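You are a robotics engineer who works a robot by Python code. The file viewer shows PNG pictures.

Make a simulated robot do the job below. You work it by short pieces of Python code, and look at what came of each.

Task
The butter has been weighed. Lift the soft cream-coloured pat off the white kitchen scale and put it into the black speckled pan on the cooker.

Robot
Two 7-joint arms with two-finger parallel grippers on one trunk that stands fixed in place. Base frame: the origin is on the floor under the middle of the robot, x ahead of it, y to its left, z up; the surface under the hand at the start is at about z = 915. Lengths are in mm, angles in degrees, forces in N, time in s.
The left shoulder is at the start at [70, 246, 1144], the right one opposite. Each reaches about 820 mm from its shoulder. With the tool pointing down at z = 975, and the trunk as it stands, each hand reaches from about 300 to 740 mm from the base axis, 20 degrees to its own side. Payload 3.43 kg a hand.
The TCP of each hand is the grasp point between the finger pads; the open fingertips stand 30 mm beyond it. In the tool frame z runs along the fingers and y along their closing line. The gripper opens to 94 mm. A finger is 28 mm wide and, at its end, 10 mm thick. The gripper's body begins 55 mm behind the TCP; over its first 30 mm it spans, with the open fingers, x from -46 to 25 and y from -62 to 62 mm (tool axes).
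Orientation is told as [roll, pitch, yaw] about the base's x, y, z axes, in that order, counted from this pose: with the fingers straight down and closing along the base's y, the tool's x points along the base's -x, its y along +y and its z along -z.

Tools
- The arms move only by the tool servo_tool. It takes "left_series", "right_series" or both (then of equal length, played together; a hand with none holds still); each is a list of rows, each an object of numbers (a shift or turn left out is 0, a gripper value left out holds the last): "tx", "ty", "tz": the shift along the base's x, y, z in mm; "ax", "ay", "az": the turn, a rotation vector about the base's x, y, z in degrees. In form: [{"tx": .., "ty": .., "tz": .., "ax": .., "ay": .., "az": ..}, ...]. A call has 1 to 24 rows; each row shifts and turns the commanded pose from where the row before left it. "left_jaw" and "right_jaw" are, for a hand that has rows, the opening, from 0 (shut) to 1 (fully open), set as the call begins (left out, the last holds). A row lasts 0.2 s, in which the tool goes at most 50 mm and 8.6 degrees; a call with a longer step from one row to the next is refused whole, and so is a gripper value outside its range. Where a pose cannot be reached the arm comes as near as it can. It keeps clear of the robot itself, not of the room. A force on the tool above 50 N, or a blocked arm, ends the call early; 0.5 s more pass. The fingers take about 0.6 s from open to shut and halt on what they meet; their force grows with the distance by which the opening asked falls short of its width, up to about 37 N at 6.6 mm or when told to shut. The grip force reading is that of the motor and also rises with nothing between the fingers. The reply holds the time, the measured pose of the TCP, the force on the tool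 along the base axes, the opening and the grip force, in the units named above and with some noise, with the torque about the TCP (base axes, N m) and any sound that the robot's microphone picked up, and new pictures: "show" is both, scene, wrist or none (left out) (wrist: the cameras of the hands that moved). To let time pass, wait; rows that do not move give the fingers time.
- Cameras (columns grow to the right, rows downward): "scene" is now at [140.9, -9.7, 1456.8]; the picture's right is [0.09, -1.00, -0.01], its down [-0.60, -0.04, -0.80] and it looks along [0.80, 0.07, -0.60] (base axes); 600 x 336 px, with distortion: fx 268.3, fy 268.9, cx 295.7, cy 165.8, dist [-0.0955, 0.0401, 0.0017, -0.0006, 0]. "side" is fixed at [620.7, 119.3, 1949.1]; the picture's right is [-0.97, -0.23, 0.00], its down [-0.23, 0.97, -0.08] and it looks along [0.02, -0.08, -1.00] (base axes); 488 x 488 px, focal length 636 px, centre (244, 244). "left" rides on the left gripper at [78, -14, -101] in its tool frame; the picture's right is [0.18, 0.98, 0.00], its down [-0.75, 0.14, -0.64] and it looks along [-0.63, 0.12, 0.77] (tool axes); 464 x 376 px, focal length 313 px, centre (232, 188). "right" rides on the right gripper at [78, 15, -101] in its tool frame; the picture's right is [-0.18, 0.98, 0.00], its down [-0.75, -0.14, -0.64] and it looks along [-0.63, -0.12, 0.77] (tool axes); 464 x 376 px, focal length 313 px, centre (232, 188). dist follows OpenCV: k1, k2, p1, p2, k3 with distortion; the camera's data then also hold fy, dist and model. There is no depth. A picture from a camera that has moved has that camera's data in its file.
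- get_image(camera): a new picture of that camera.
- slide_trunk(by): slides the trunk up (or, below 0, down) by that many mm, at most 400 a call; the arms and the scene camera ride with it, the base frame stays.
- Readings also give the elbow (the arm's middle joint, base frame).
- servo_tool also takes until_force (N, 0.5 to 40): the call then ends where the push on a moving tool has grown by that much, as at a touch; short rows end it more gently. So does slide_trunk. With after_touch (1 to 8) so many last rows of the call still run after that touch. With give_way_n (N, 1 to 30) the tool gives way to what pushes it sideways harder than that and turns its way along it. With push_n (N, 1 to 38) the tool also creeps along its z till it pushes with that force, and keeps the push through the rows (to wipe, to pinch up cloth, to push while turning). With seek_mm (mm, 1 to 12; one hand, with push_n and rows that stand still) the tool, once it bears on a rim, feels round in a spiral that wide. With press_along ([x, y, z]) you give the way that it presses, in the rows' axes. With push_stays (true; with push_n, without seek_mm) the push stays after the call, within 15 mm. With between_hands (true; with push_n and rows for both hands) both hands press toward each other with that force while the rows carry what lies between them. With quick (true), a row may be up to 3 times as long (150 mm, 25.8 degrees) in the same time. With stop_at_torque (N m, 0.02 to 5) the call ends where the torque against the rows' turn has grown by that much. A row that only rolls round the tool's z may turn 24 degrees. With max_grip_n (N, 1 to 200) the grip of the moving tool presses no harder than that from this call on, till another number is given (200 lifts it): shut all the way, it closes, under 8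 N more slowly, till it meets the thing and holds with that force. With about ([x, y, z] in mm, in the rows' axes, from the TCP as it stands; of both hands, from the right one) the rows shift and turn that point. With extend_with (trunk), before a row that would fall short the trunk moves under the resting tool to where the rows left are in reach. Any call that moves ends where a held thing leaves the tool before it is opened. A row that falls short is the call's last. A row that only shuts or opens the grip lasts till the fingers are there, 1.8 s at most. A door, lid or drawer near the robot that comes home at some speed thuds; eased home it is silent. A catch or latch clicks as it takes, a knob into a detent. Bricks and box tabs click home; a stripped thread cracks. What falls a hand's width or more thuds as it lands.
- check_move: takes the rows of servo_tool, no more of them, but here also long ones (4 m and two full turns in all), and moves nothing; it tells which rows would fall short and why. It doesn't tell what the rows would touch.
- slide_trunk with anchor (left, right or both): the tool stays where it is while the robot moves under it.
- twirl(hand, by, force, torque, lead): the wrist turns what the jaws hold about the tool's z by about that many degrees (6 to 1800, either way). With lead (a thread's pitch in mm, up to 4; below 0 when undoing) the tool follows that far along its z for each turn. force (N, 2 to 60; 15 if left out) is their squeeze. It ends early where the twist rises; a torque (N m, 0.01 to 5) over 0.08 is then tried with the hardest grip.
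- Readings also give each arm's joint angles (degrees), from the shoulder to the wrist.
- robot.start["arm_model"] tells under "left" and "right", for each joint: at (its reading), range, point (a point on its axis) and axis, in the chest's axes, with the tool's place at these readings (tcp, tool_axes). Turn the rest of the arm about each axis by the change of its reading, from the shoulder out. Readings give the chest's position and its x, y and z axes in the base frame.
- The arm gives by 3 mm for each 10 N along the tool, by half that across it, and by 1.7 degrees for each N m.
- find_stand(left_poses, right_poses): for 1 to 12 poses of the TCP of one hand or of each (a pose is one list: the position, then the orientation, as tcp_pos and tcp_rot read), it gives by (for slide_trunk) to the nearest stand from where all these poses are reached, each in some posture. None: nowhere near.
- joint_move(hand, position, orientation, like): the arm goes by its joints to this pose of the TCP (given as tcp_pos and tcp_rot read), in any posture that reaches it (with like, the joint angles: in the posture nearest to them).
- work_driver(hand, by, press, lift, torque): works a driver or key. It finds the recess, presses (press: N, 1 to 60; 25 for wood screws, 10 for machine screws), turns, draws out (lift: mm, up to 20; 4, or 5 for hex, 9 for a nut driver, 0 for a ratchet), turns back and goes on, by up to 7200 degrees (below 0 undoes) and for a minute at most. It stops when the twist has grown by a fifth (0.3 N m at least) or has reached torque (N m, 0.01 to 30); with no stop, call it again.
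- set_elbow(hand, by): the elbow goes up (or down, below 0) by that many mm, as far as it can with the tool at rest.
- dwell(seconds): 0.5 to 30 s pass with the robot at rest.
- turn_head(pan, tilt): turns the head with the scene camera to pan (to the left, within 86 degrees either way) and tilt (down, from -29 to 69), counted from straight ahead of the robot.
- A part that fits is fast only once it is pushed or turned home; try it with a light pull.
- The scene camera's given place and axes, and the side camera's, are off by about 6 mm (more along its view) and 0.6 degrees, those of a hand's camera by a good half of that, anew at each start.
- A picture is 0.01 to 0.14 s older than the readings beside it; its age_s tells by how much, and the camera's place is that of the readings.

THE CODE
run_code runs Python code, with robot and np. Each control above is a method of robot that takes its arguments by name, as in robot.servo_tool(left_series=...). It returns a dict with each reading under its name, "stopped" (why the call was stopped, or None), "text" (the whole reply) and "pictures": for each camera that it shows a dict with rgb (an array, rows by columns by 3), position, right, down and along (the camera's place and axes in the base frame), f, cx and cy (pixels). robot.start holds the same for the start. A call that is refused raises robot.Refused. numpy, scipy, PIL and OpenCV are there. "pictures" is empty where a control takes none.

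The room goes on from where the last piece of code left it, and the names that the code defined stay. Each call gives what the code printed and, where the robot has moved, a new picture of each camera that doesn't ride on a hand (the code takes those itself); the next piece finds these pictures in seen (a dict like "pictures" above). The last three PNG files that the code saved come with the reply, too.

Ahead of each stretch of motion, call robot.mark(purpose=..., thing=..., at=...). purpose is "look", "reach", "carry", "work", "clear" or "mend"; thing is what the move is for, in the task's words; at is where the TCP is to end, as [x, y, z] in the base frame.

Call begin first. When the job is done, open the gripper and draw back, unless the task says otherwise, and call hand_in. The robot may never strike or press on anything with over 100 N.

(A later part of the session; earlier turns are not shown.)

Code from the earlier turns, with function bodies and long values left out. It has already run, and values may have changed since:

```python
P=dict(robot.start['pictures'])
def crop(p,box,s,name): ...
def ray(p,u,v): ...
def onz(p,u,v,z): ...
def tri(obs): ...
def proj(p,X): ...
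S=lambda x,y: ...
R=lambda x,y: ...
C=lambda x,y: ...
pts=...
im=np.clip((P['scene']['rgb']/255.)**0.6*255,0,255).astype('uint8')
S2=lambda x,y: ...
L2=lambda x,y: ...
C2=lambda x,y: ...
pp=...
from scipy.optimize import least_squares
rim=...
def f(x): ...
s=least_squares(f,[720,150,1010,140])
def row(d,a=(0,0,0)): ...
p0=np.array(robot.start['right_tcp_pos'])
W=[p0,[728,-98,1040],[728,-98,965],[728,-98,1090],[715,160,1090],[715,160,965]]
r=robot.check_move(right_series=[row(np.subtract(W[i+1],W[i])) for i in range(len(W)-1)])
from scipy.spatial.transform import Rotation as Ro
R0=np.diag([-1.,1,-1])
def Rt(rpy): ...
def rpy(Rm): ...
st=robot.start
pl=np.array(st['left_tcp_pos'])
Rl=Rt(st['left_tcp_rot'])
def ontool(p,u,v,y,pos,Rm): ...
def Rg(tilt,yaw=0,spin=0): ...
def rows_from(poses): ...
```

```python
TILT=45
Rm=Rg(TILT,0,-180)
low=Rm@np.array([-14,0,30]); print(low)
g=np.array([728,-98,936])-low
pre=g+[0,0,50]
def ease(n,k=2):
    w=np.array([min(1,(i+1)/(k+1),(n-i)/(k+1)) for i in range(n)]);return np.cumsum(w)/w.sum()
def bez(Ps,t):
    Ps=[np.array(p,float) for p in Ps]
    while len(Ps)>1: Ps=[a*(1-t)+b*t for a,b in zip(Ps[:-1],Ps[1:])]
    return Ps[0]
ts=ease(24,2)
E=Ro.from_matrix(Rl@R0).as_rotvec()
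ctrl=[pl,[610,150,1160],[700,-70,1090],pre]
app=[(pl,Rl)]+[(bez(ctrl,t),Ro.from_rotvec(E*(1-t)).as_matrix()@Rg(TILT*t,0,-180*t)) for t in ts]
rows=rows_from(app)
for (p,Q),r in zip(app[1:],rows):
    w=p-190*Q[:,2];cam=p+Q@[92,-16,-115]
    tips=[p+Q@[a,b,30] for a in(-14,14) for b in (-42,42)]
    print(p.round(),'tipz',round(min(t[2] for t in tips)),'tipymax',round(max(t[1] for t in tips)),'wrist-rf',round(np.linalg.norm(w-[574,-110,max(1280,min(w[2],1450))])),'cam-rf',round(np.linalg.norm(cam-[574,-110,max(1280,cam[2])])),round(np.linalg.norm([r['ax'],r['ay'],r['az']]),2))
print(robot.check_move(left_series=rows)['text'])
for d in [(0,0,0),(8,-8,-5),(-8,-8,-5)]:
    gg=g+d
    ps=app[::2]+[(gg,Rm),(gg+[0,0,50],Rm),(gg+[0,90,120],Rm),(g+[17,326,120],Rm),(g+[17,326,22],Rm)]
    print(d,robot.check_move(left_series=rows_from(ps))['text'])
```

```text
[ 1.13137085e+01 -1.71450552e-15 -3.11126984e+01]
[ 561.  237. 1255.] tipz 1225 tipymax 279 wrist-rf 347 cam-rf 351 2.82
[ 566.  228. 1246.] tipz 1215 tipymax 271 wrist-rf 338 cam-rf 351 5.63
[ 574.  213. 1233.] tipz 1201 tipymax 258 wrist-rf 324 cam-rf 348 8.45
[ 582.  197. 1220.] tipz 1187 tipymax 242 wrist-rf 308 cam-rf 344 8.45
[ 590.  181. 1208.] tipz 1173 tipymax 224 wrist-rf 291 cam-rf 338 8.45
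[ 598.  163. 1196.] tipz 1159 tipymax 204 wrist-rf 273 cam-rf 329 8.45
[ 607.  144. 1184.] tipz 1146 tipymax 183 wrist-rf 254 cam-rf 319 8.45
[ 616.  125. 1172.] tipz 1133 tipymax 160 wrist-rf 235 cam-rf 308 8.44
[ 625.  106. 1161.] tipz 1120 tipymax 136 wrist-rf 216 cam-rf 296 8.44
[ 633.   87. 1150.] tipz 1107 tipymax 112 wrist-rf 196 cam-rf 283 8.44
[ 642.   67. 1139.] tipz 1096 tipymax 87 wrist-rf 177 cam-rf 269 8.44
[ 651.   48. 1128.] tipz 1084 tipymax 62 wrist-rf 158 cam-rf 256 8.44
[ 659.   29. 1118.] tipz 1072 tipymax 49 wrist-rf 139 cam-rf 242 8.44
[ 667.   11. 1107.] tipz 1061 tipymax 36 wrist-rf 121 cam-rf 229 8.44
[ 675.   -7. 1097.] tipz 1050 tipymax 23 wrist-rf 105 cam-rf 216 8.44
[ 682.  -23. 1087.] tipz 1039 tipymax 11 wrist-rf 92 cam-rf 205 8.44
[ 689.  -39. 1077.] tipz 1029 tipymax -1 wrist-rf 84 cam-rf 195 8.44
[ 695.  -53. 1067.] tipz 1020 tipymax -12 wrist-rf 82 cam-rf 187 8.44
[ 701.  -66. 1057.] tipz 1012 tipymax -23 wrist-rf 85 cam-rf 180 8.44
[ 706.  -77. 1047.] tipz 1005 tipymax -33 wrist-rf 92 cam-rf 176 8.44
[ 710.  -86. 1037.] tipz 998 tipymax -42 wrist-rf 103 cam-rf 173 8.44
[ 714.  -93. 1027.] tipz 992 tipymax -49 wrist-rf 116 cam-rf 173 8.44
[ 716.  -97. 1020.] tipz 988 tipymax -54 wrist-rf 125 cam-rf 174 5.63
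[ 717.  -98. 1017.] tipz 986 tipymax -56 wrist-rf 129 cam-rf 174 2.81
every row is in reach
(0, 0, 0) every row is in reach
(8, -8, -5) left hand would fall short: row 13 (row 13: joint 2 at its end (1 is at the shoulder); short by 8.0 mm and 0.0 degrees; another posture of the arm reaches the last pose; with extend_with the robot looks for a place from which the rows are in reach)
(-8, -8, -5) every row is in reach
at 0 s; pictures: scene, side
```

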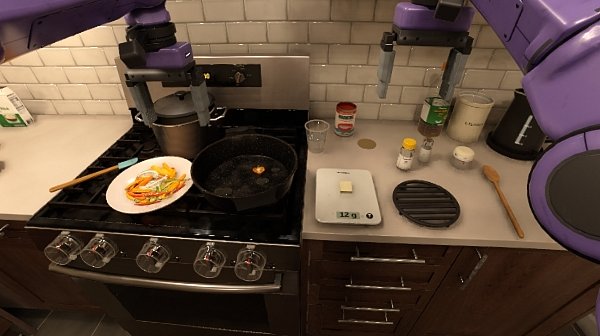

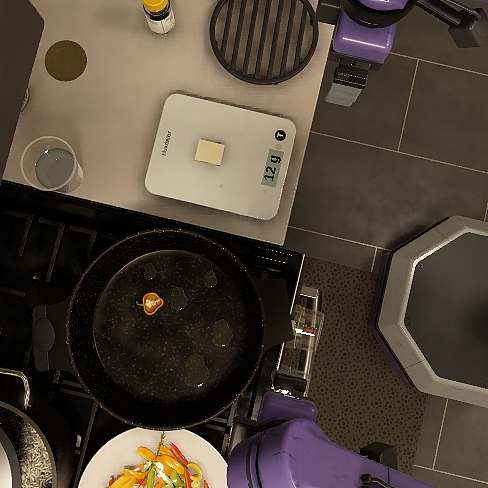

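```python
M=st['arm_model']['left'];cp=np.array(st['chest position']);ca=np.array(st['chest axes']).T
def fk(q,dz=0):
    T=np.eye(4);out=[]
    for i in range(7):
        a=np.array(M['axis'][i]);a/=np.linalg.norm(a);p=np.array(M['point'][i])
        out.append(cp+[0,0,dz]+ca@(T[:3,:3]@p+T[:3,3]))
        Q=Ro.from_rotvec(a*np.radians(q[i]-M['at'][i])).as_matrix()
        A=np.eye(4);A[:3,:3]=Q;A[:3,3]=p-Q@p;T=T@A
    return cp+[0,0,dz]+ca@(T[:3,:3]@M['tcp']+T[:3,3]),ca@T[:3,:3]@np.array(M['tool_axes']).T,out
lo,hi=np.array(M['range']).T
print(fk(M['at'])[:2])
for q4 in [2,10,20,30,40,50]:
    q=list(M['at']);q[3]=q4;o=fk(q)[2];print(q4,np.linalg.norm(o[5]-o[1]))
def ik(p,Q,q0,dz=0,w=0.02):
    def f(q):
        a,b,_=fk(q,dz);return np.r_[a-p,3*Ro.from_matrix(b@Q.T).as_rotvec(degrees=True),w*(q-q0)]
    s=least_squares(f,np.clip(q0,lo+1.1,hi-1.1),bounds=(lo+1,hi-1));return s.x,np.linalg.norm(s.fun[:6])
q=np.array(M['at'])
for p,Q in app[2::2]+[(g,Rm),(g+[8,-8,-5],Rm),(g+[0,0,50],Rm),(g+[0,90,120],Rm),(g+[17,326,120],Rm),(g+[17,326,22],Rm)]:
    q,e=ik(p,Q,q);o=fk(q)[2];print(p.round(),q.round(),round(e,1),o[3].round(),round(np.linalg.norm(o[5]-o[1])))
```

```text
(array([ 558.80809,  256.39565, 1254.20139]), array([[-0.99999846, -0.00509766,  0.00120673],
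       [-0.00508772,  0.99986409, -0.01069978],
       [-0.00125654, -0.01070225, -0.9999653 ]]))
2 624.9450236724273
10 626.8154989925991
20 624.8807238024488
30 618.2138338769687
40 606.8662738298793
50 590.9258304021465
[ 566.  228. 1246.] [ 151.   10.   20.   60.   18. -113.   41.] 0.0 [ 233.  288. 1382.] 570
[ 582.  197. 1220.] [ 149.   11.   25.   64.    9. -102.   25.] 0.0 [ 239.  287. 1378.] 560
[ 598.  163. 1196.] [147.  10.  30.  66.   0. -93.  10.] 0.0 [ 250.  280. 1370.] 555
[ 616.  125. 1172.] [143.   8.  34.  66.  -7. -86.  -3.] 0.0 [ 265.  268. 1360.] 555
[ 633.   87. 1150.] [138.   4.  38.  65. -15. -80. -17.] 0.0 [ 280.  250. 1345.] 560
[ 651.   48. 1128.] [134.   0.  40.  61. -22. -75. -30.] 0.0 [ 295.  228. 1328.] 568
[ 667.   11. 1107.] [129.  -5.  42.  56. -28. -71. -43.] 0.0 [ 308.  203. 1306.] 579
[ 682.  -23. 1087.] [123. -10.  43.  50. -35. -68. -56.] 0.0 [ 317.  177. 1281.] 591
[ 695.  -53. 1067.] [118. -15.  43.  43. -41. -65. -70.] 0.0 [ 323.  152. 1254.] 602
[ 706.  -77. 1047.] [113. -20.  42.  37. -46. -62. -85.] 0.0 [ 324.  130. 1226.] 611
[ 714.  -93. 1027.] [107. -22.  45.  32. -57. -60. -98.] 0.0 [ 326.  118. 1200.] 616
[ 717.  -98. 1017.] [ 104.  -22.   48.   31.  -65.  -60. -103.] 0.0 [ 327.  117. 1189.] 617
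[717. -98. 967.] [  97.  -22.   50.   30.  -74.  -57. -101.] 0.0 [ 330.  116. 1159.] 618
[ 725. -106.  962.] [  85.  -22.   88.   22. -110.  -65. -105.] 4.6 [ 327.  110. 1121.] 624
[ 717.  -98. 1017.] [  90.  -17.   91.   31. -106.  -74. -102.] 0.0 [ 338.  132. 1147.] 617
[ 717.   -8. 1087.] [  96.    4.   95.   57. -100.  -84.  -99.] 0.0 [ 359.  239. 1177.] 577
[ 734.  228. 1087.] [  93.   38.   99.   74.  -97.  -76. -118.] 0.0 [ 317.  399. 1160.] 535
[734. 228. 989.] [  84.   39.   95.   76. -108.  -66. -116.] 0.0 [ 313.  404. 1123.] 530
at 0 s; pictures: none, as the robot has not moved
```

```python
ctrl=[pl,[605,150,1150],[700,-45,1055],pre]
app=[(pl,Rl)]+[(bez(ctrl,t),Ro.from_rotvec(E*(1-t)).as_matrix()@Rg(TILT*t,0,-180*t)) for t in ts]
rows=rows_from(app)
def rimd(X): return np.hypot(np.hypot(X[0]-719,X[1]-185)-142,max(0,X[2]-1028))
print(min(rimd(p+Q@[a,b,30]) for p,Q in app for a in(-14,14) for b in(-42,42)),
      min(np.linalg.norm((p-190*Q[:,2])-[574,-110,max(1280,(p-190*Q[:,2])[2])]) for p,Q in app))
chk=robot.check_move(left_series=rows);print(chk['text'])
if 'every row' in chk['text']:
    robot.mark(purpose='reach',thing='butter pat on the scale',at=[float(v) for v in g])
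    r1=robot.servo_tool(left_series=rows,left_jaw=0.62,show='both')
    print(r1['text'])
    crop(r1['pictures']['left'],(0,0,464,376),3,'a.png')
```

```text
21.89010991276163 99.68990406021034
every row is in reach
time_s: 6.2
left_tcp_pos: [715.5, -96.2, 1013.9]
left_tcp_rot: [-0.1, 44.7, -179.9]
left_force: [-0.1, 0.0, -0.6]
left_ft_torque: [-0.03, 0.01, 0.0]
left_width: 57.9
left_finger_force: 0.2
left_joint angles: [109.6, -20.8, 38.9, 38.6, -57.1, -53.6, -102.4]
left_elbow: [326.8, 126.0, 1212.9]
right_tcp_pos: [573.4, -168.4, 1307.7]
right_tcp_rot: [0.0, -0.2, 0.4]
right_force: [-0.3, 0.0, 1.3]
right_ft_torque: [-0.02, 0.01, -0.03]
right_width: 93.9
right_finger_force: 0.1
right_joint angles: [136.5, -4.4, 23.2, 22.7, 49.3, -152.6, 77.4]
right_elbow: [288.5, -213.9, 1332.3]
left joints allow a turn about the tool's z of: [70.0, -270.0]
trunk travel left (down, up): [-724.0, 116.0]
chest position: [-0.2, -15.0, 1145.5]
chest axes: [[1.0, 0.0003, 0.0], [-0.0003, 0.9999, 0.0127], [0.0, -0.0127, 0.9999]]
head pan, tilt: [4.9, 37.1]
at 6 s; pictures: scene, side, a.png
```

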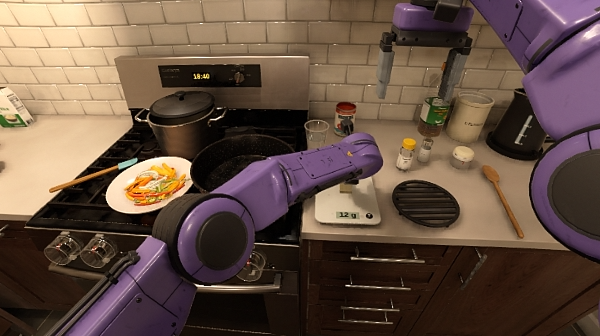

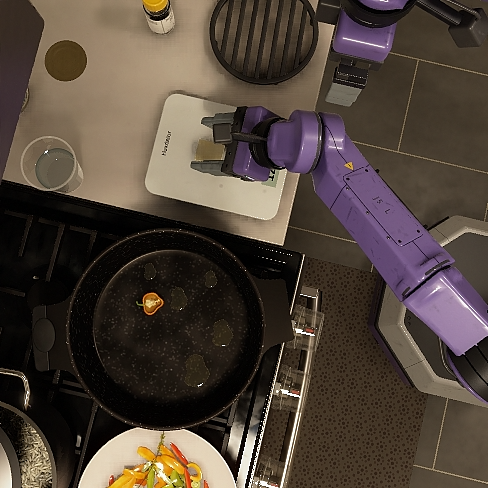

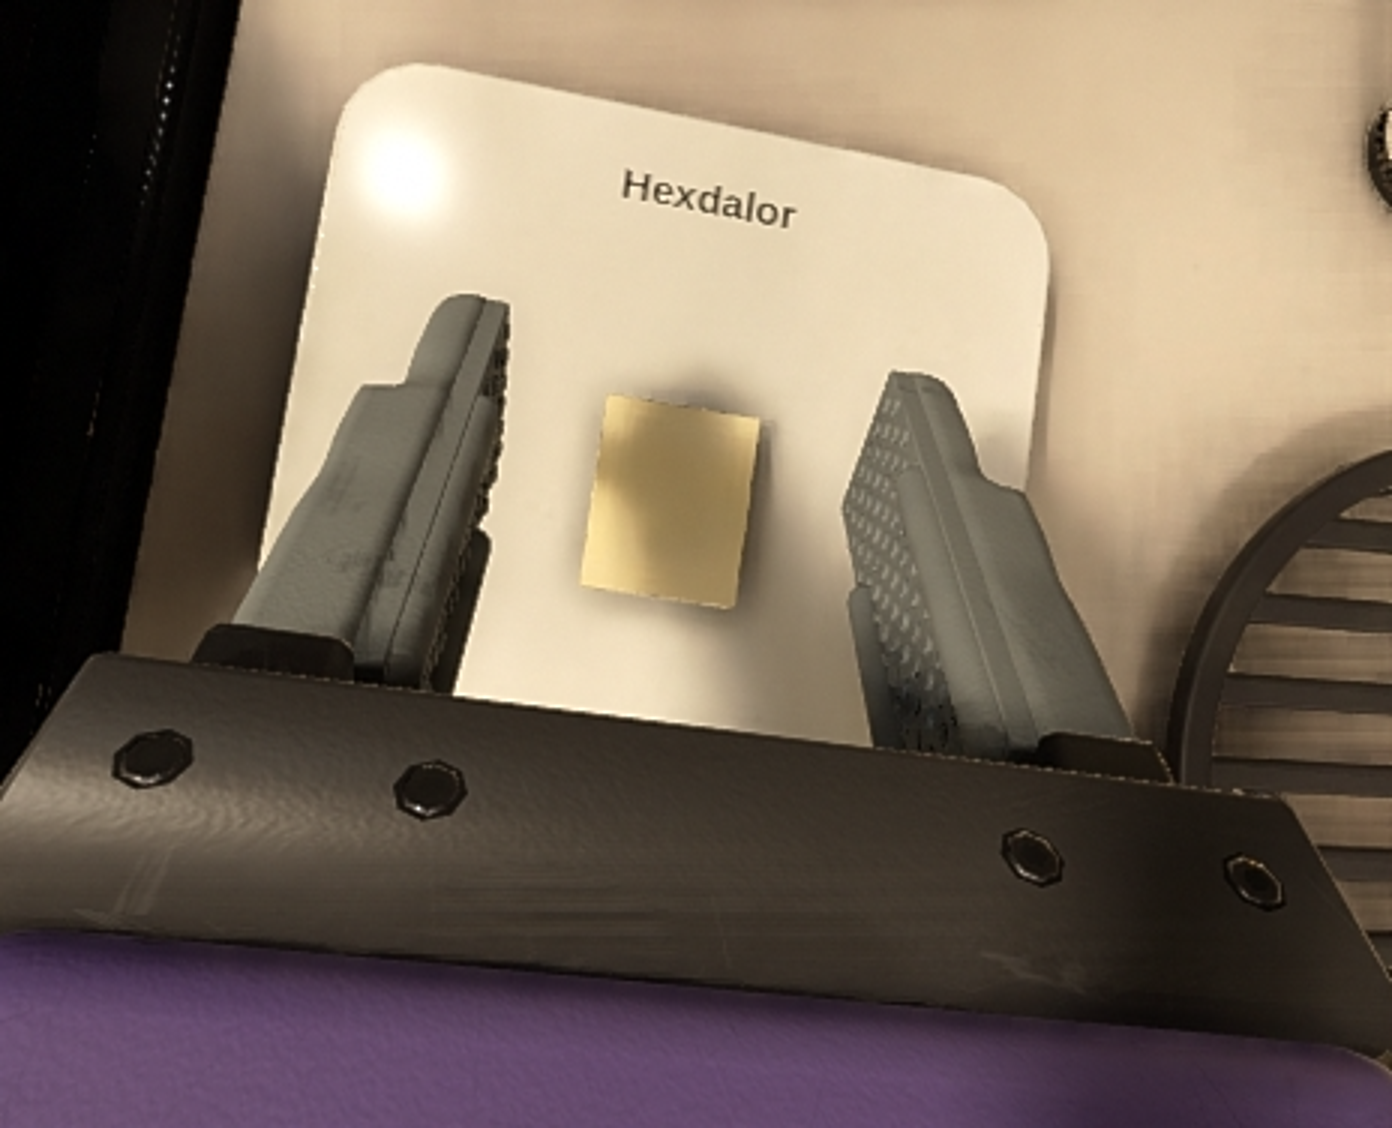

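```python
L1=r1['pictures']['left'];print({a:b for a,b in L1.items() if a!='rgb'})
L=lambda x,y:(L1,x/3,y/3)
bc={'b_near_right':L(734,609),'b_near_left':L(581,584),'b_far_left':L(609,394),'b_far_right':L(761,419)}
for k,o in bc.items(): print(k,tri(pts[k]+[o]),tri([pts[k][1],o]),onz(*o,944).round(1))
for z in [938,941,944,947]:
    c=np.array([onz(*o,z) for o in bc.values()]);print(z,c.mean(0).round(1),np.linalg.norm(c-np.roll(c,1,0),axis=1).round(1))
p1=np.array(r1['left_tcp_pos']);Q1=Rt(r1['left_tcp_rot'])
for (x,y),yy in [((510,303),-29),((890,373),29),((843,510),29),((858,585),29),((480,530),-29)]:
    t=ontool(*L(x,y),yy,p1,Q1);print(t,(p1+Q1@t).round(1))
for a in(-14,14):
  for b in(-29,29): print(a,b,proj(L1,p1+Q1@[a,b,30])*3,(proj(seen['side'],p1+Q1@[a,b,30])-[170,95])*10)
crop(seen['side'],(170,95,290,195),10,'a.png')
crop(seen['scene'],(305,160,395,232),12,'b.png')
```

```text
{'position': array([ 700.5,  -81. , 1139.4]), 'right': array([ 0.1335, -0.9826,  0.1291]), 'down': array([-0.9869, -0.1438, -0.0733]), 'along': array([ 0.0906, -0.1177, -0.9889]), 'f': 313.2, 'cx': 232.0, 'cy': 188.0, 'age_s': 0.017}
b_near_right (array([ 708.7, -115.2,  942.6]), [3.2, 4.2, 2.8, 2.1]) (array([ 711.4, -116.9,  929.4]), [1.1, 1.1]) [ 710.1 -113.5  944. ]
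b_near_left (array([709.1, -81.4, 941.4]), [3.5, 3.9, 2.7, 1.9]) (array([712. , -81.9, 928.5]), [0.9, 0.9]) [710.8 -81.1 944. ]
b_far_left (array([750.3, -81.6, 942.5]), [3.6, 3.4, 2.2, 1.4]) (array([755.9, -81.8, 927.8]), [0.8, 0.8]) [751.3 -81.1 944. ]
b_far_right (array([ 750.1, -115.1,  944. ]), [3.0, 4.1, 2.3, 1.7]) (array([ 755.9, -117.1,  928.1]), [0.6, 0.6]) [ 751.4 -114.   944. ]
938 [731.8 -97.9 938. ] [42.5 33.4 41.7 33.8]
941 [731.4 -97.7 941. ] [41.9 32.9 41.1 33.3]
944 [730.9 -97.4 944. ] [41.2 32.4 40.5 32.8]
947 [730.4 -97.2 947. ] [40.6 31.9 39.8 32.3]
[ 23.2 -29.   12.5] [ 740.7  -67.1 1021.4]
[11. 29. 36.] [ 748.7 -125.1  996. ]
[-16.1  29.   34.9] [ 728.7 -125.1  977.7]
[-16.2  29.   14.7] [ 714.4 -125.2  992. ]
[ -1.  -29.   -3.7] [ 712.1  -67.2 1015.9]
-14 -29 [512.62478682 465.97275727] [352.35502469 690.60947602]
-14 29 [849.9527041  517.40262638] [440.15633071 331.15583264]
14 -29 [524.30944748 309.75986642] [216.33432496 633.28589092]
14 29 [902.24366149 374.92076411] [306.56839463 266.96285647]
at 6 s; pictures: a.png, b.png
```

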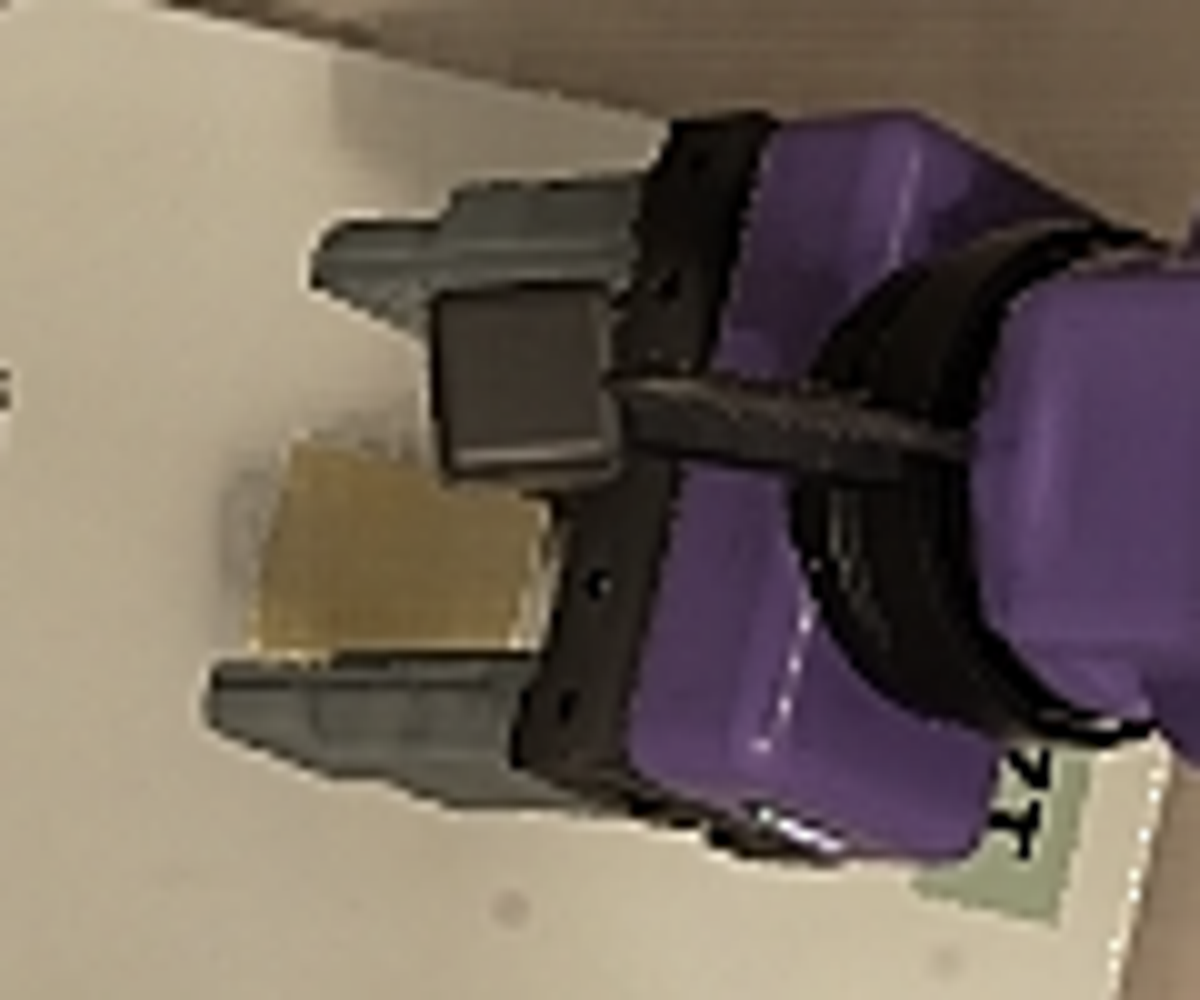

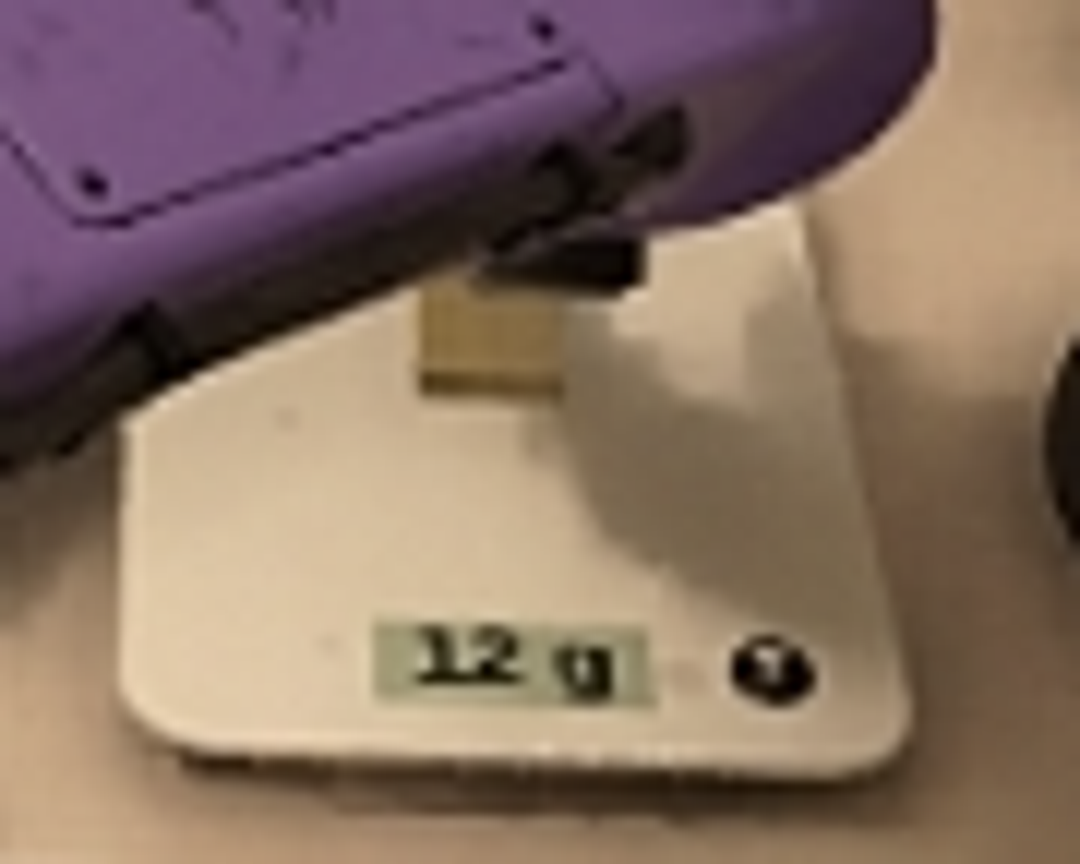

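```python
d=np.array([3.0,-3.0,-37])
tt=np.r_[0,ease(5,1)]
rows=[row(d*(b-a),np.array([0,-0.5,0])*(b-a)) for a,b in zip(tt[:-1],tt[1:])]
chk=robot.check_move(left_series=rows+[row([0,0,-18])]);print(chk['text'])
if 'every row' in chk['text']:
    robot.mark(purpose='reach',thing='butter pat on the scale',at=[718.5,-99.2,965])
    r2=robot.servo_tool(left_series=rows,show='both')
    print(r2['text'])
    L2p=robot.get_image(camera='left')['pictures']['left']
    crop(L2p,(0,0,464,376),3,'a.png')
```

```text
every row is in reach
time_s: 7.6
left_tcp_pos: [718.3, -99.4, 976.0]
left_tcp_rot: [-0.2, 45.1, -180.0]
left_force: [0.9, -0.3, -0.8]
left_ft_torque: [0.0, 0.02, -0.02]
left_width: 57.9
left_finger_force: 0.1
left_joint angles: [102.6, -20.9, 42.7, 35.0, -66.7, -53.6, -100.0]
left_elbow: [334.2, 124.6, 1177.9]
right_tcp_pos: [573.4, -168.6, 1307.7]
right_tcp_rot: [0.0, -0.2, 0.4]
right_force: [0.4, -0.1, -0.3]
right_ft_torque: [-0.03, -0.01, -0.02]
right_width: 93.9
right_finger_force: 0.1
right_joint angles: [136.5, -4.4, 23.2, 22.5, 49.4, -152.8, 77.6]
right_elbow: [288.5, -213.9, 1332.3]
left joints allow a turn about the tool's z of: [70.0, -270.0]
trunk travel left (down, up): [-724.0, 116.0]
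chest position: [-0.2, -15.1, 1145.3]
chest axes: [[1.0, 0.0003, 0.0], [-0.0003, 0.9999, 0.0129], [0.0, -0.0129, 0.9999]]
head pan, tilt: [4.9, 37.1]
at 8 s; pictures: scene, side, a.png
```

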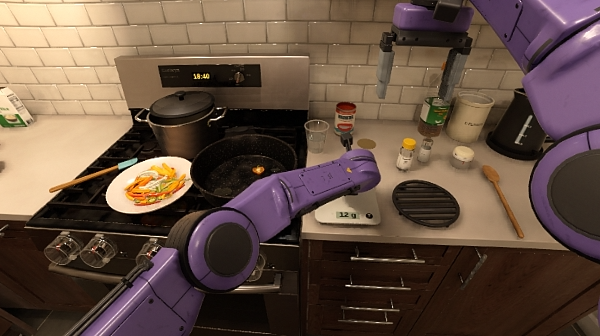

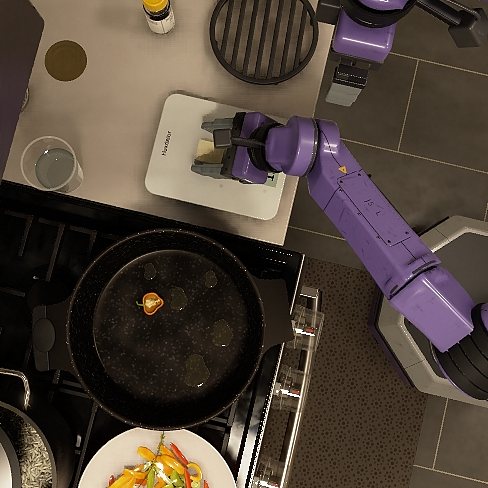

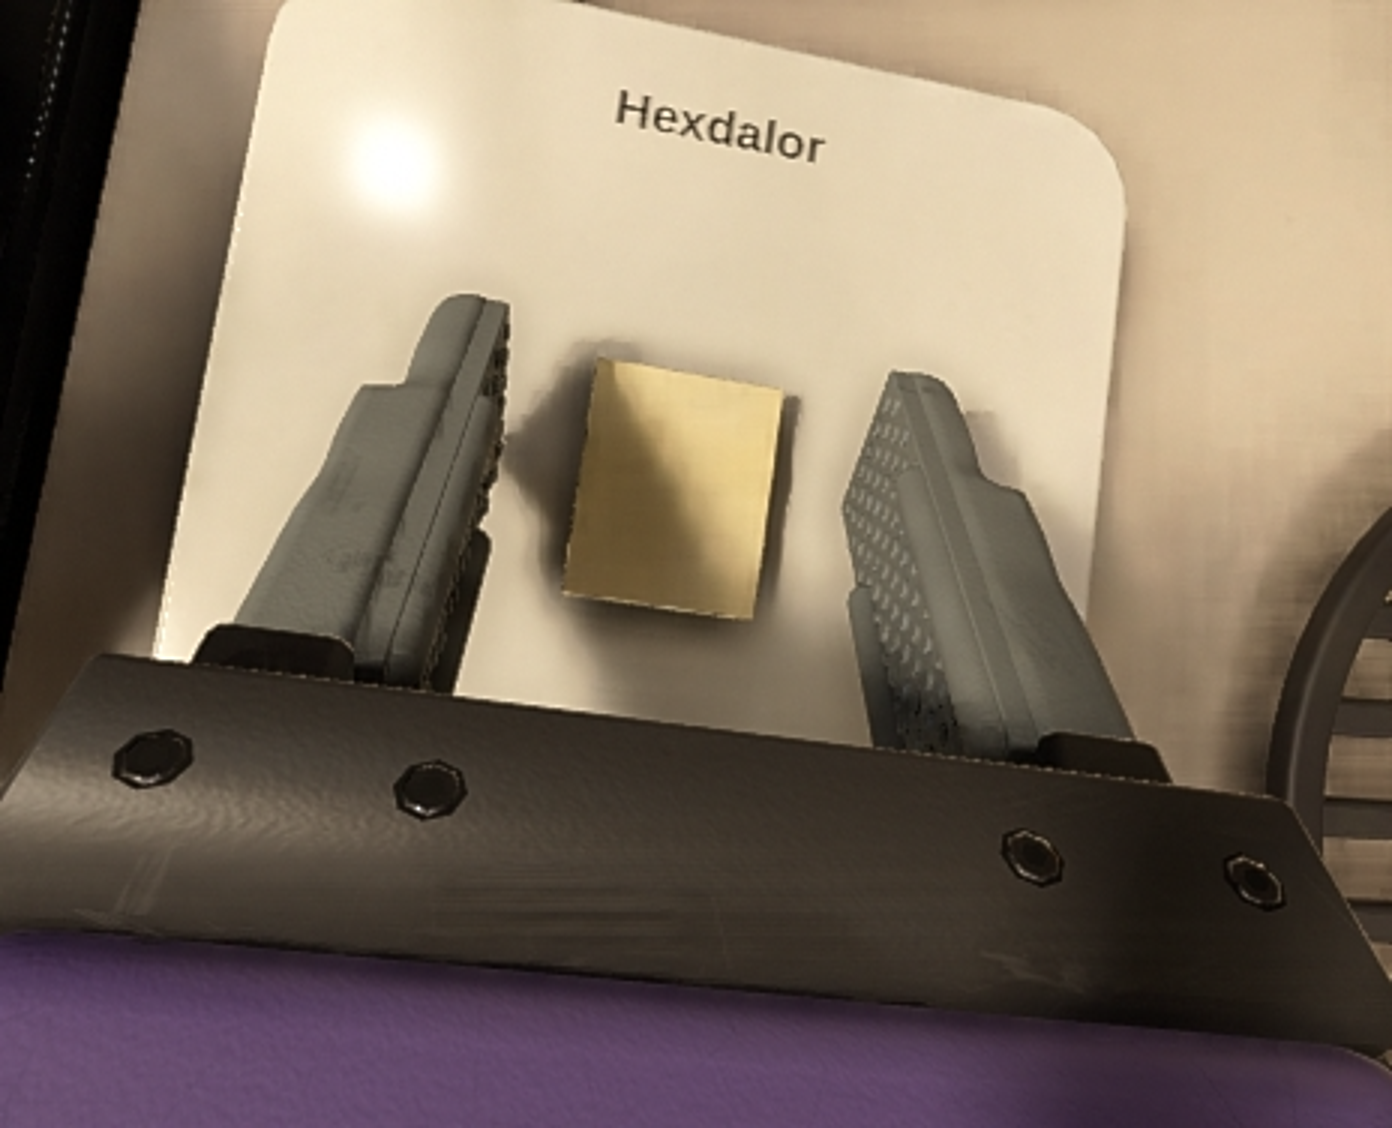

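```python
Lb=lambda x,y:(L2p,x/3,y/3)
bc2=[Lb(752,619),Lb(563,593),Lb(598,357),Lb(783,390)]
for z in [934,938,941,944,947]:
    c=np.array([onz(*o,z) for o in bc.values()]);c2=np.array([onz(*o,z) for o in bc2])
    print(z,c.mean(0).round(1),c2.mean(0).round(1),np.linalg.norm(c-np.roll(c,1,0),axis=1).sum().round(1),np.linalg.norm(c2-np.roll(c2,1,0),axis=1).sum().round(1))
from scipy.ndimage import map_coordinates
def edge(p,x,ys,z):
    uv=np.array([proj(p,[x,y,z]) for y in ys])-0.5
    v=map_coordinates(p['rgb'].astype(float).mean(2),[uv[:,1],uv[:,0]],order=3)
    return ys[np.argmax(np.abs(np.gradient(v)))]
for z in [925,930,935,940]:
    o=[]
    for p in (L1,L2p,P['side'],P['right']):
        o.append(np.median([edge(p,x,np.arange(-30,-5,.1),z)-edge(p,x,np.arange(-190,-165,.1),z) for x in range(755,785,2)]))
    print(z,np.round(o,1))
```

```text
934 [732.5 -98.3 934. ] [731.8 -99.6 934. ] 154.5 155.7
938 [731.8 -97.9 938. ] [731.1 -99.3 938. ] 151.5 152.0
941 [731.4 -97.7 941. ] [730.6 -99.1 941. ] 149.2 149.2
944 [730.9 -97.4 944. ] [730.1 -98.8 944. ] 147.0 146.4
947 [730.4 -97.2 947. ] [729.5 -98.5 947. ] 144.7 143.6
925 [172.3 173.6 171.3 161.7]
930 [168.5 168.7 170.6 160.1]
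935 [164.5 163.9 169.7 158.5]
940 [160.6 159.  168.9 156.9]
at 8 s; pictures: none, as the robot has not moved
```

```python
robot.mark(purpose='reach',thing='butter pat on the scale',at=[718.5,-99.8,963])
rows=[row([0,-0.2,-3]),row([0,-0.2,-3]),row([0,0,-2.5]),row([0,0,-1.5])]+[row([0,0,-1])]*9+[row([0,0,1.2])]
r3=robot.servo_tool(left_series=rows,until_force=2,after_touch=1,show='both')
print(r3['text'])
L3=robot.get_image(camera='left')['pictures']['left'];C3=robot.get_image(camera='scene')['pictures']['scene']
crop(L3,(100,60,380,280),4,'a.png');crop(C3,(305,160,395,232),10,'b.png')
```

```text
time_s: 10.9
left_tcp_pos: [719.1, -100.4, 965.5]
left_tcp_rot: [-0.2, 45.1, -180.0]
left_force: [-0.9, -0.4, -0.1]
left_ft_torque: [0.01, 0.02, 0.0]
left_width: 57.9
left_finger_force: 0.1
left_joint angles: [100.1, -20.4, 45.6, 34.2, -71.3, -54.1, -99.1]
left_elbow: [334.9, 128.0, 1172.9]
right_tcp_pos: [573.3, -168.5, 1307.8]
right_tcp_rot: [0.0, -0.2, 0.4]
right_force: [0.2, 0.2, -0.5]
right_ft_torque: [-0.01, 0.01, 0.01]
right_width: 93.9
right_finger_force: 0.0
right_joint angles: [136.8, -4.3, 23.1, 23.1, 48.9, -151.9, 76.9]
right_elbow: [286.7, -212.0, 1335.1]
left joints allow a turn about the tool's z of: [70.0, -270.0]
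a touch in row 10; it went on from row 14
trunk travel left (down, up): [-725.0, 115.0]
chest position: [-0.2, -15.0, 1146.0]
chest axes: [[1.0, 0.0002, 0.0], [-0.0002, 0.9999, 0.0128], [0.0, -0.0128, 0.9999]]
head pan, tilt: [4.9, 37.1]
at 11 s; pictures: scene, side, a.png, b.png
```

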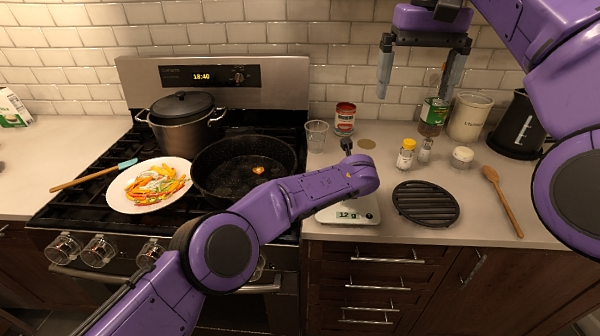

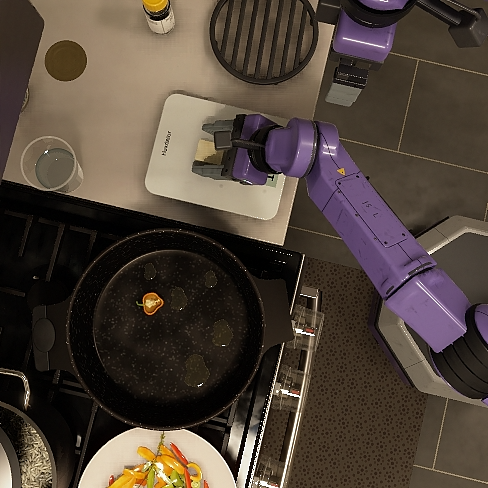

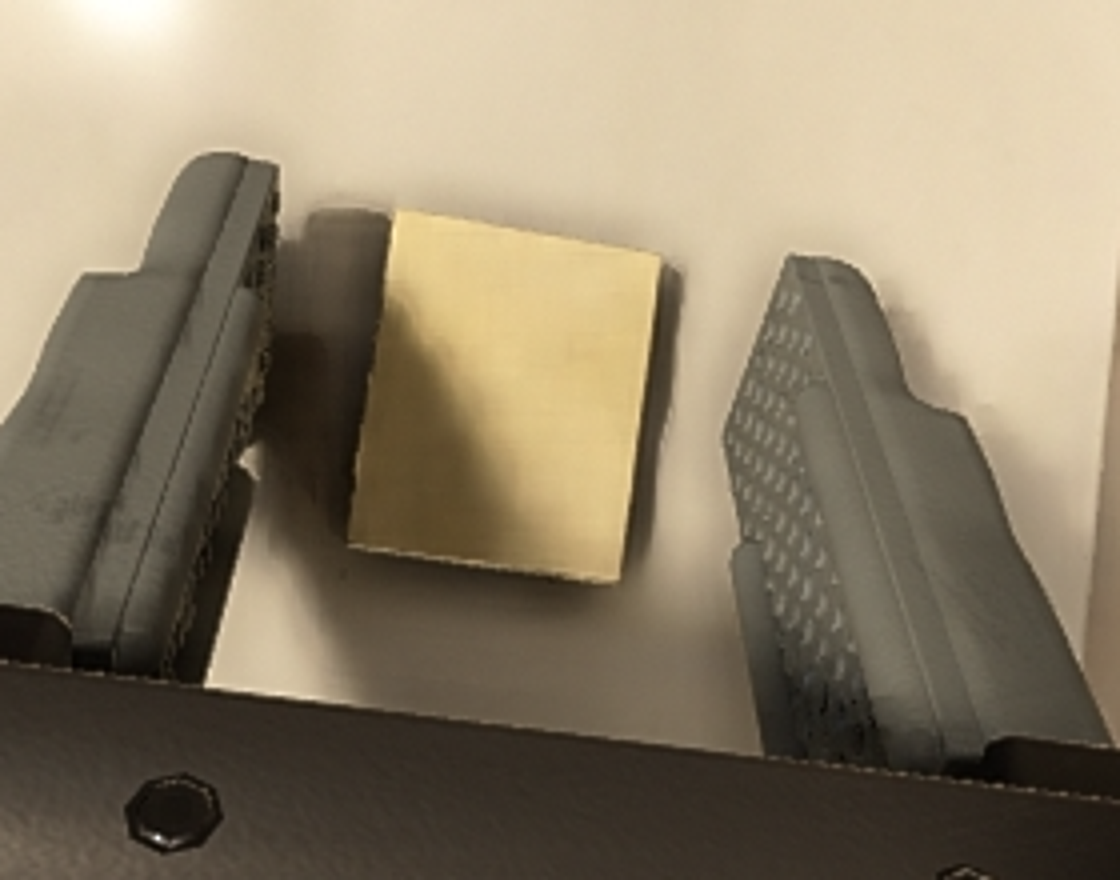

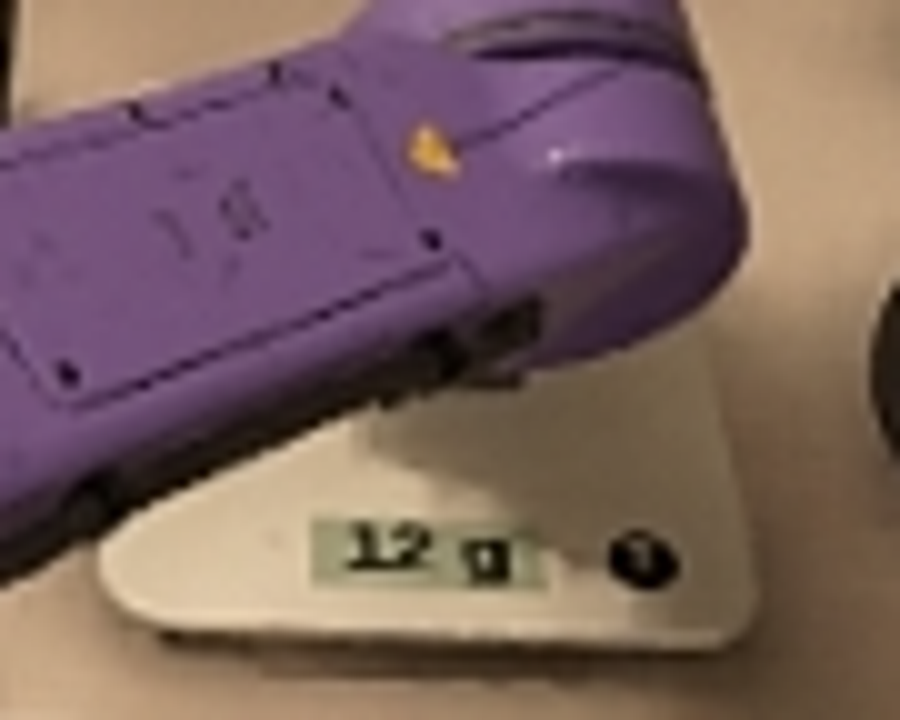

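```python
robot.mark(purpose='reach',thing='butter pat on the scale',at=[719.1,-100.4,965.5])
r4=robot.servo_tool(left_series=[row([0,0,0])],left_jaw=0,max_grip_n=2.5,show='both')
print(r4['text'])
L4=robot.get_image(camera='left')['pictures']['left'];C4=robot.get_image(camera='scene')['pictures']['scene']
crop(L4,(100,60,380,280),4,'a.png');crop(C4,(305,160,395,232),10,'b.png')
```

```text
time_s: 13.4
left_tcp_pos: [719.1, -100.1, 966.0]
left_tcp_rot: [-0.6, 45.2, 179.5]
left_force: [-0.7, 0.7, 1.4]
left_mean force: [0.09, 0.01, 0.03]
left_ft_torque: [-0.01, 0.0, 0.0]
left_width: 27.3
left_finger_force: 2.8
left_joint angles: [100.3, -20.4, 45.4, 34.4, -71.2, -53.9, -99.4]
left_elbow: [333.3, 125.7, 1170.1]
right_tcp_pos: [573.2, -168.5, 1307.8]
right_tcp_rot: [0.0, -0.2, 0.4]
right_force: [0.7, 0.2, 0.0]
right_mean force: [-0.1, 0.02, 0.07]
right_ft_torque: [-0.06, 0.0, -0.01]
right_width: 93.9
right_finger_force: 0.0
right_joint angles: [136.7, -4.3, 23.1, 23.1, 48.9, -151.9, 76.9]
right_elbow: [286.7, -212.0, 1335.1]
left joints allow a turn about the tool's z of: [70.0, -270.0]
trunk travel left (down, up): [-725.0, 115.0]
chest position: [-0.4, -15.1, 1146.0]
chest axes: [[1.0, 0.0003, 0.0002], [-0.0003, 0.9999, 0.0128], [-0.0002, -0.0128, 0.9999]]
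head pan, tilt: [4.9, 37.1]
at 13 s; pictures: scene, side, a.png, b.png
```

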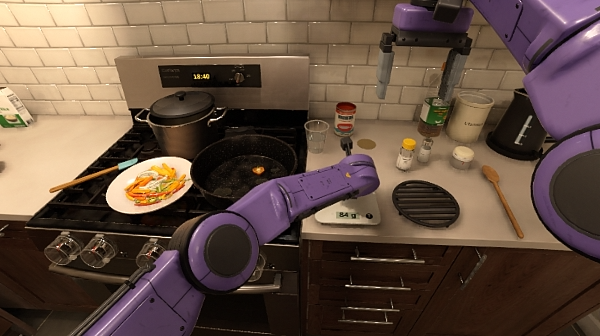

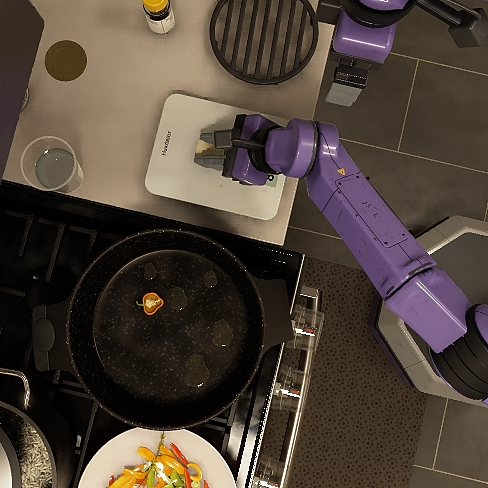

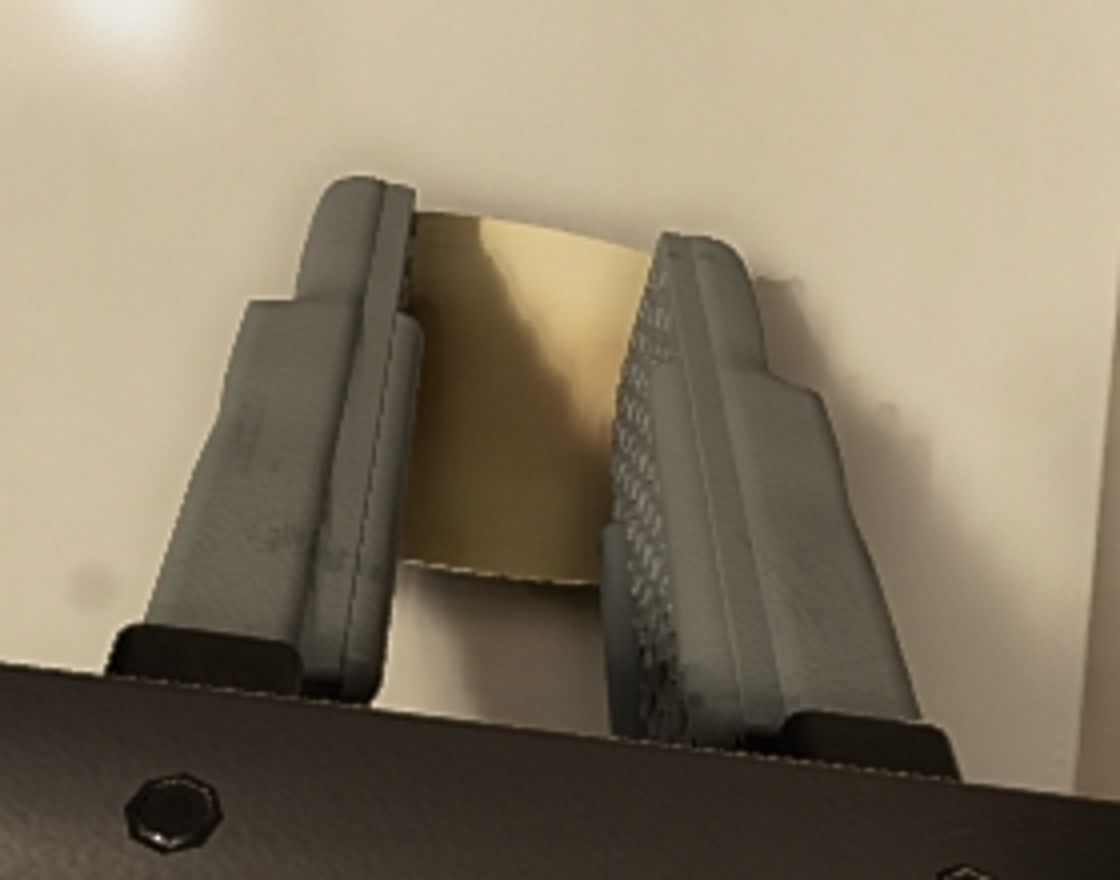

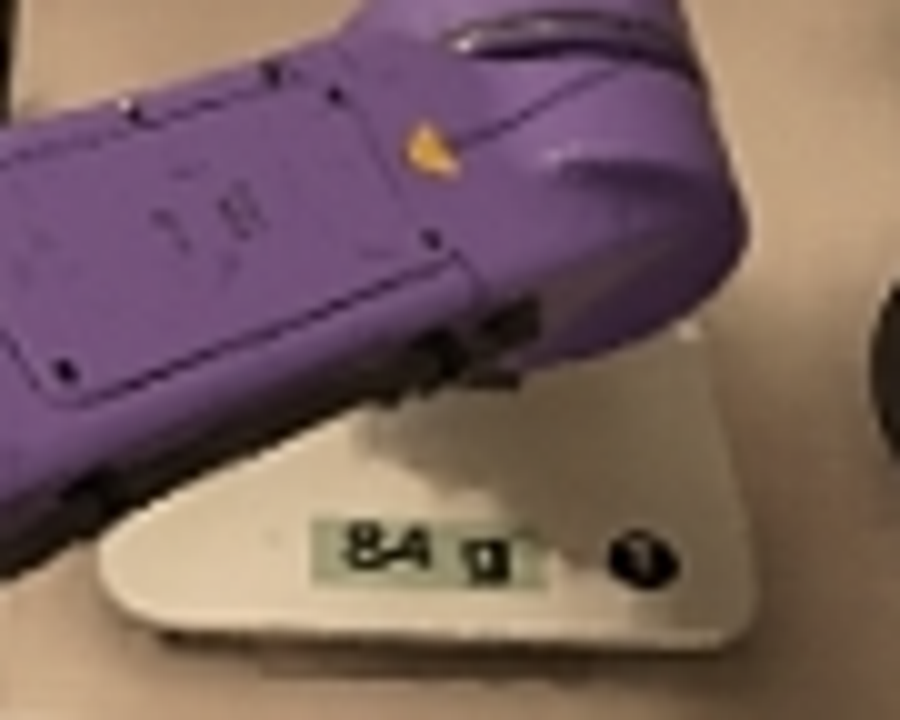

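```python
robot.mark(purpose='carry',thing='butter pat into the black speckled pan',at=[733,228,993])
r5=robot.servo_tool(left_series=[row([0,0,4]),row([0,1,9]),row([0,2,13]),row([0,3,10])],max_grip_n=1.3,show='both')
print(r5['text'])
crop(r5['pictures']['left'],(100,60,380,280),4,'a.png');crop(r5['pictures']['scene'],(305,160,395,232),10,'b.png')
```

```text
time_s: 14.7
left_tcp_pos: [718.6, -94.2, 1000.1]
left_tcp_rot: [-0.5, 45.2, 179.5]
left_force: [0.1, -0.6, -0.6]
left_ft_torque: [-0.01, 0.02, -0.03]
left_width: 26.8
left_finger_force: 1.3
left_joint angles: [105.4, -18.1, 46.9, 38.4, -68.6, -55.8, -100.0]
left_elbow: [333.4, 134.3, 1198.3]
right_tcp_pos: [573.4, -168.5, 1307.7]
right_tcp_rot: [0.0, -0.2, 0.4]
right_force: [-0.3, 0.2, 0.5]
right_ft_torque: [-0.03, 0.01, 0.02]
right_width: 93.9
right_finger_force: 0.1
right_joint angles: [136.8, -4.3, 23.1, 23.1, 48.9, -151.9, 76.9]
right_elbow: [286.7, -212.0, 1335.1]
left joints allow a turn about the tool's z of: [70.0, -270.0]
trunk travel left (down, up): [-725.0, 115.0]
chest position: [-0.2, -15.0, 1146.0]
chest axes: [[1.0, 0.0003, 0.0], [-0.0003, 0.9999, 0.0128], [0.0, -0.0128, 0.9999]]
head pan, tilt: [4.9, 37.1]
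at 15 s; pictures: scene, side, a.png, b.png
```

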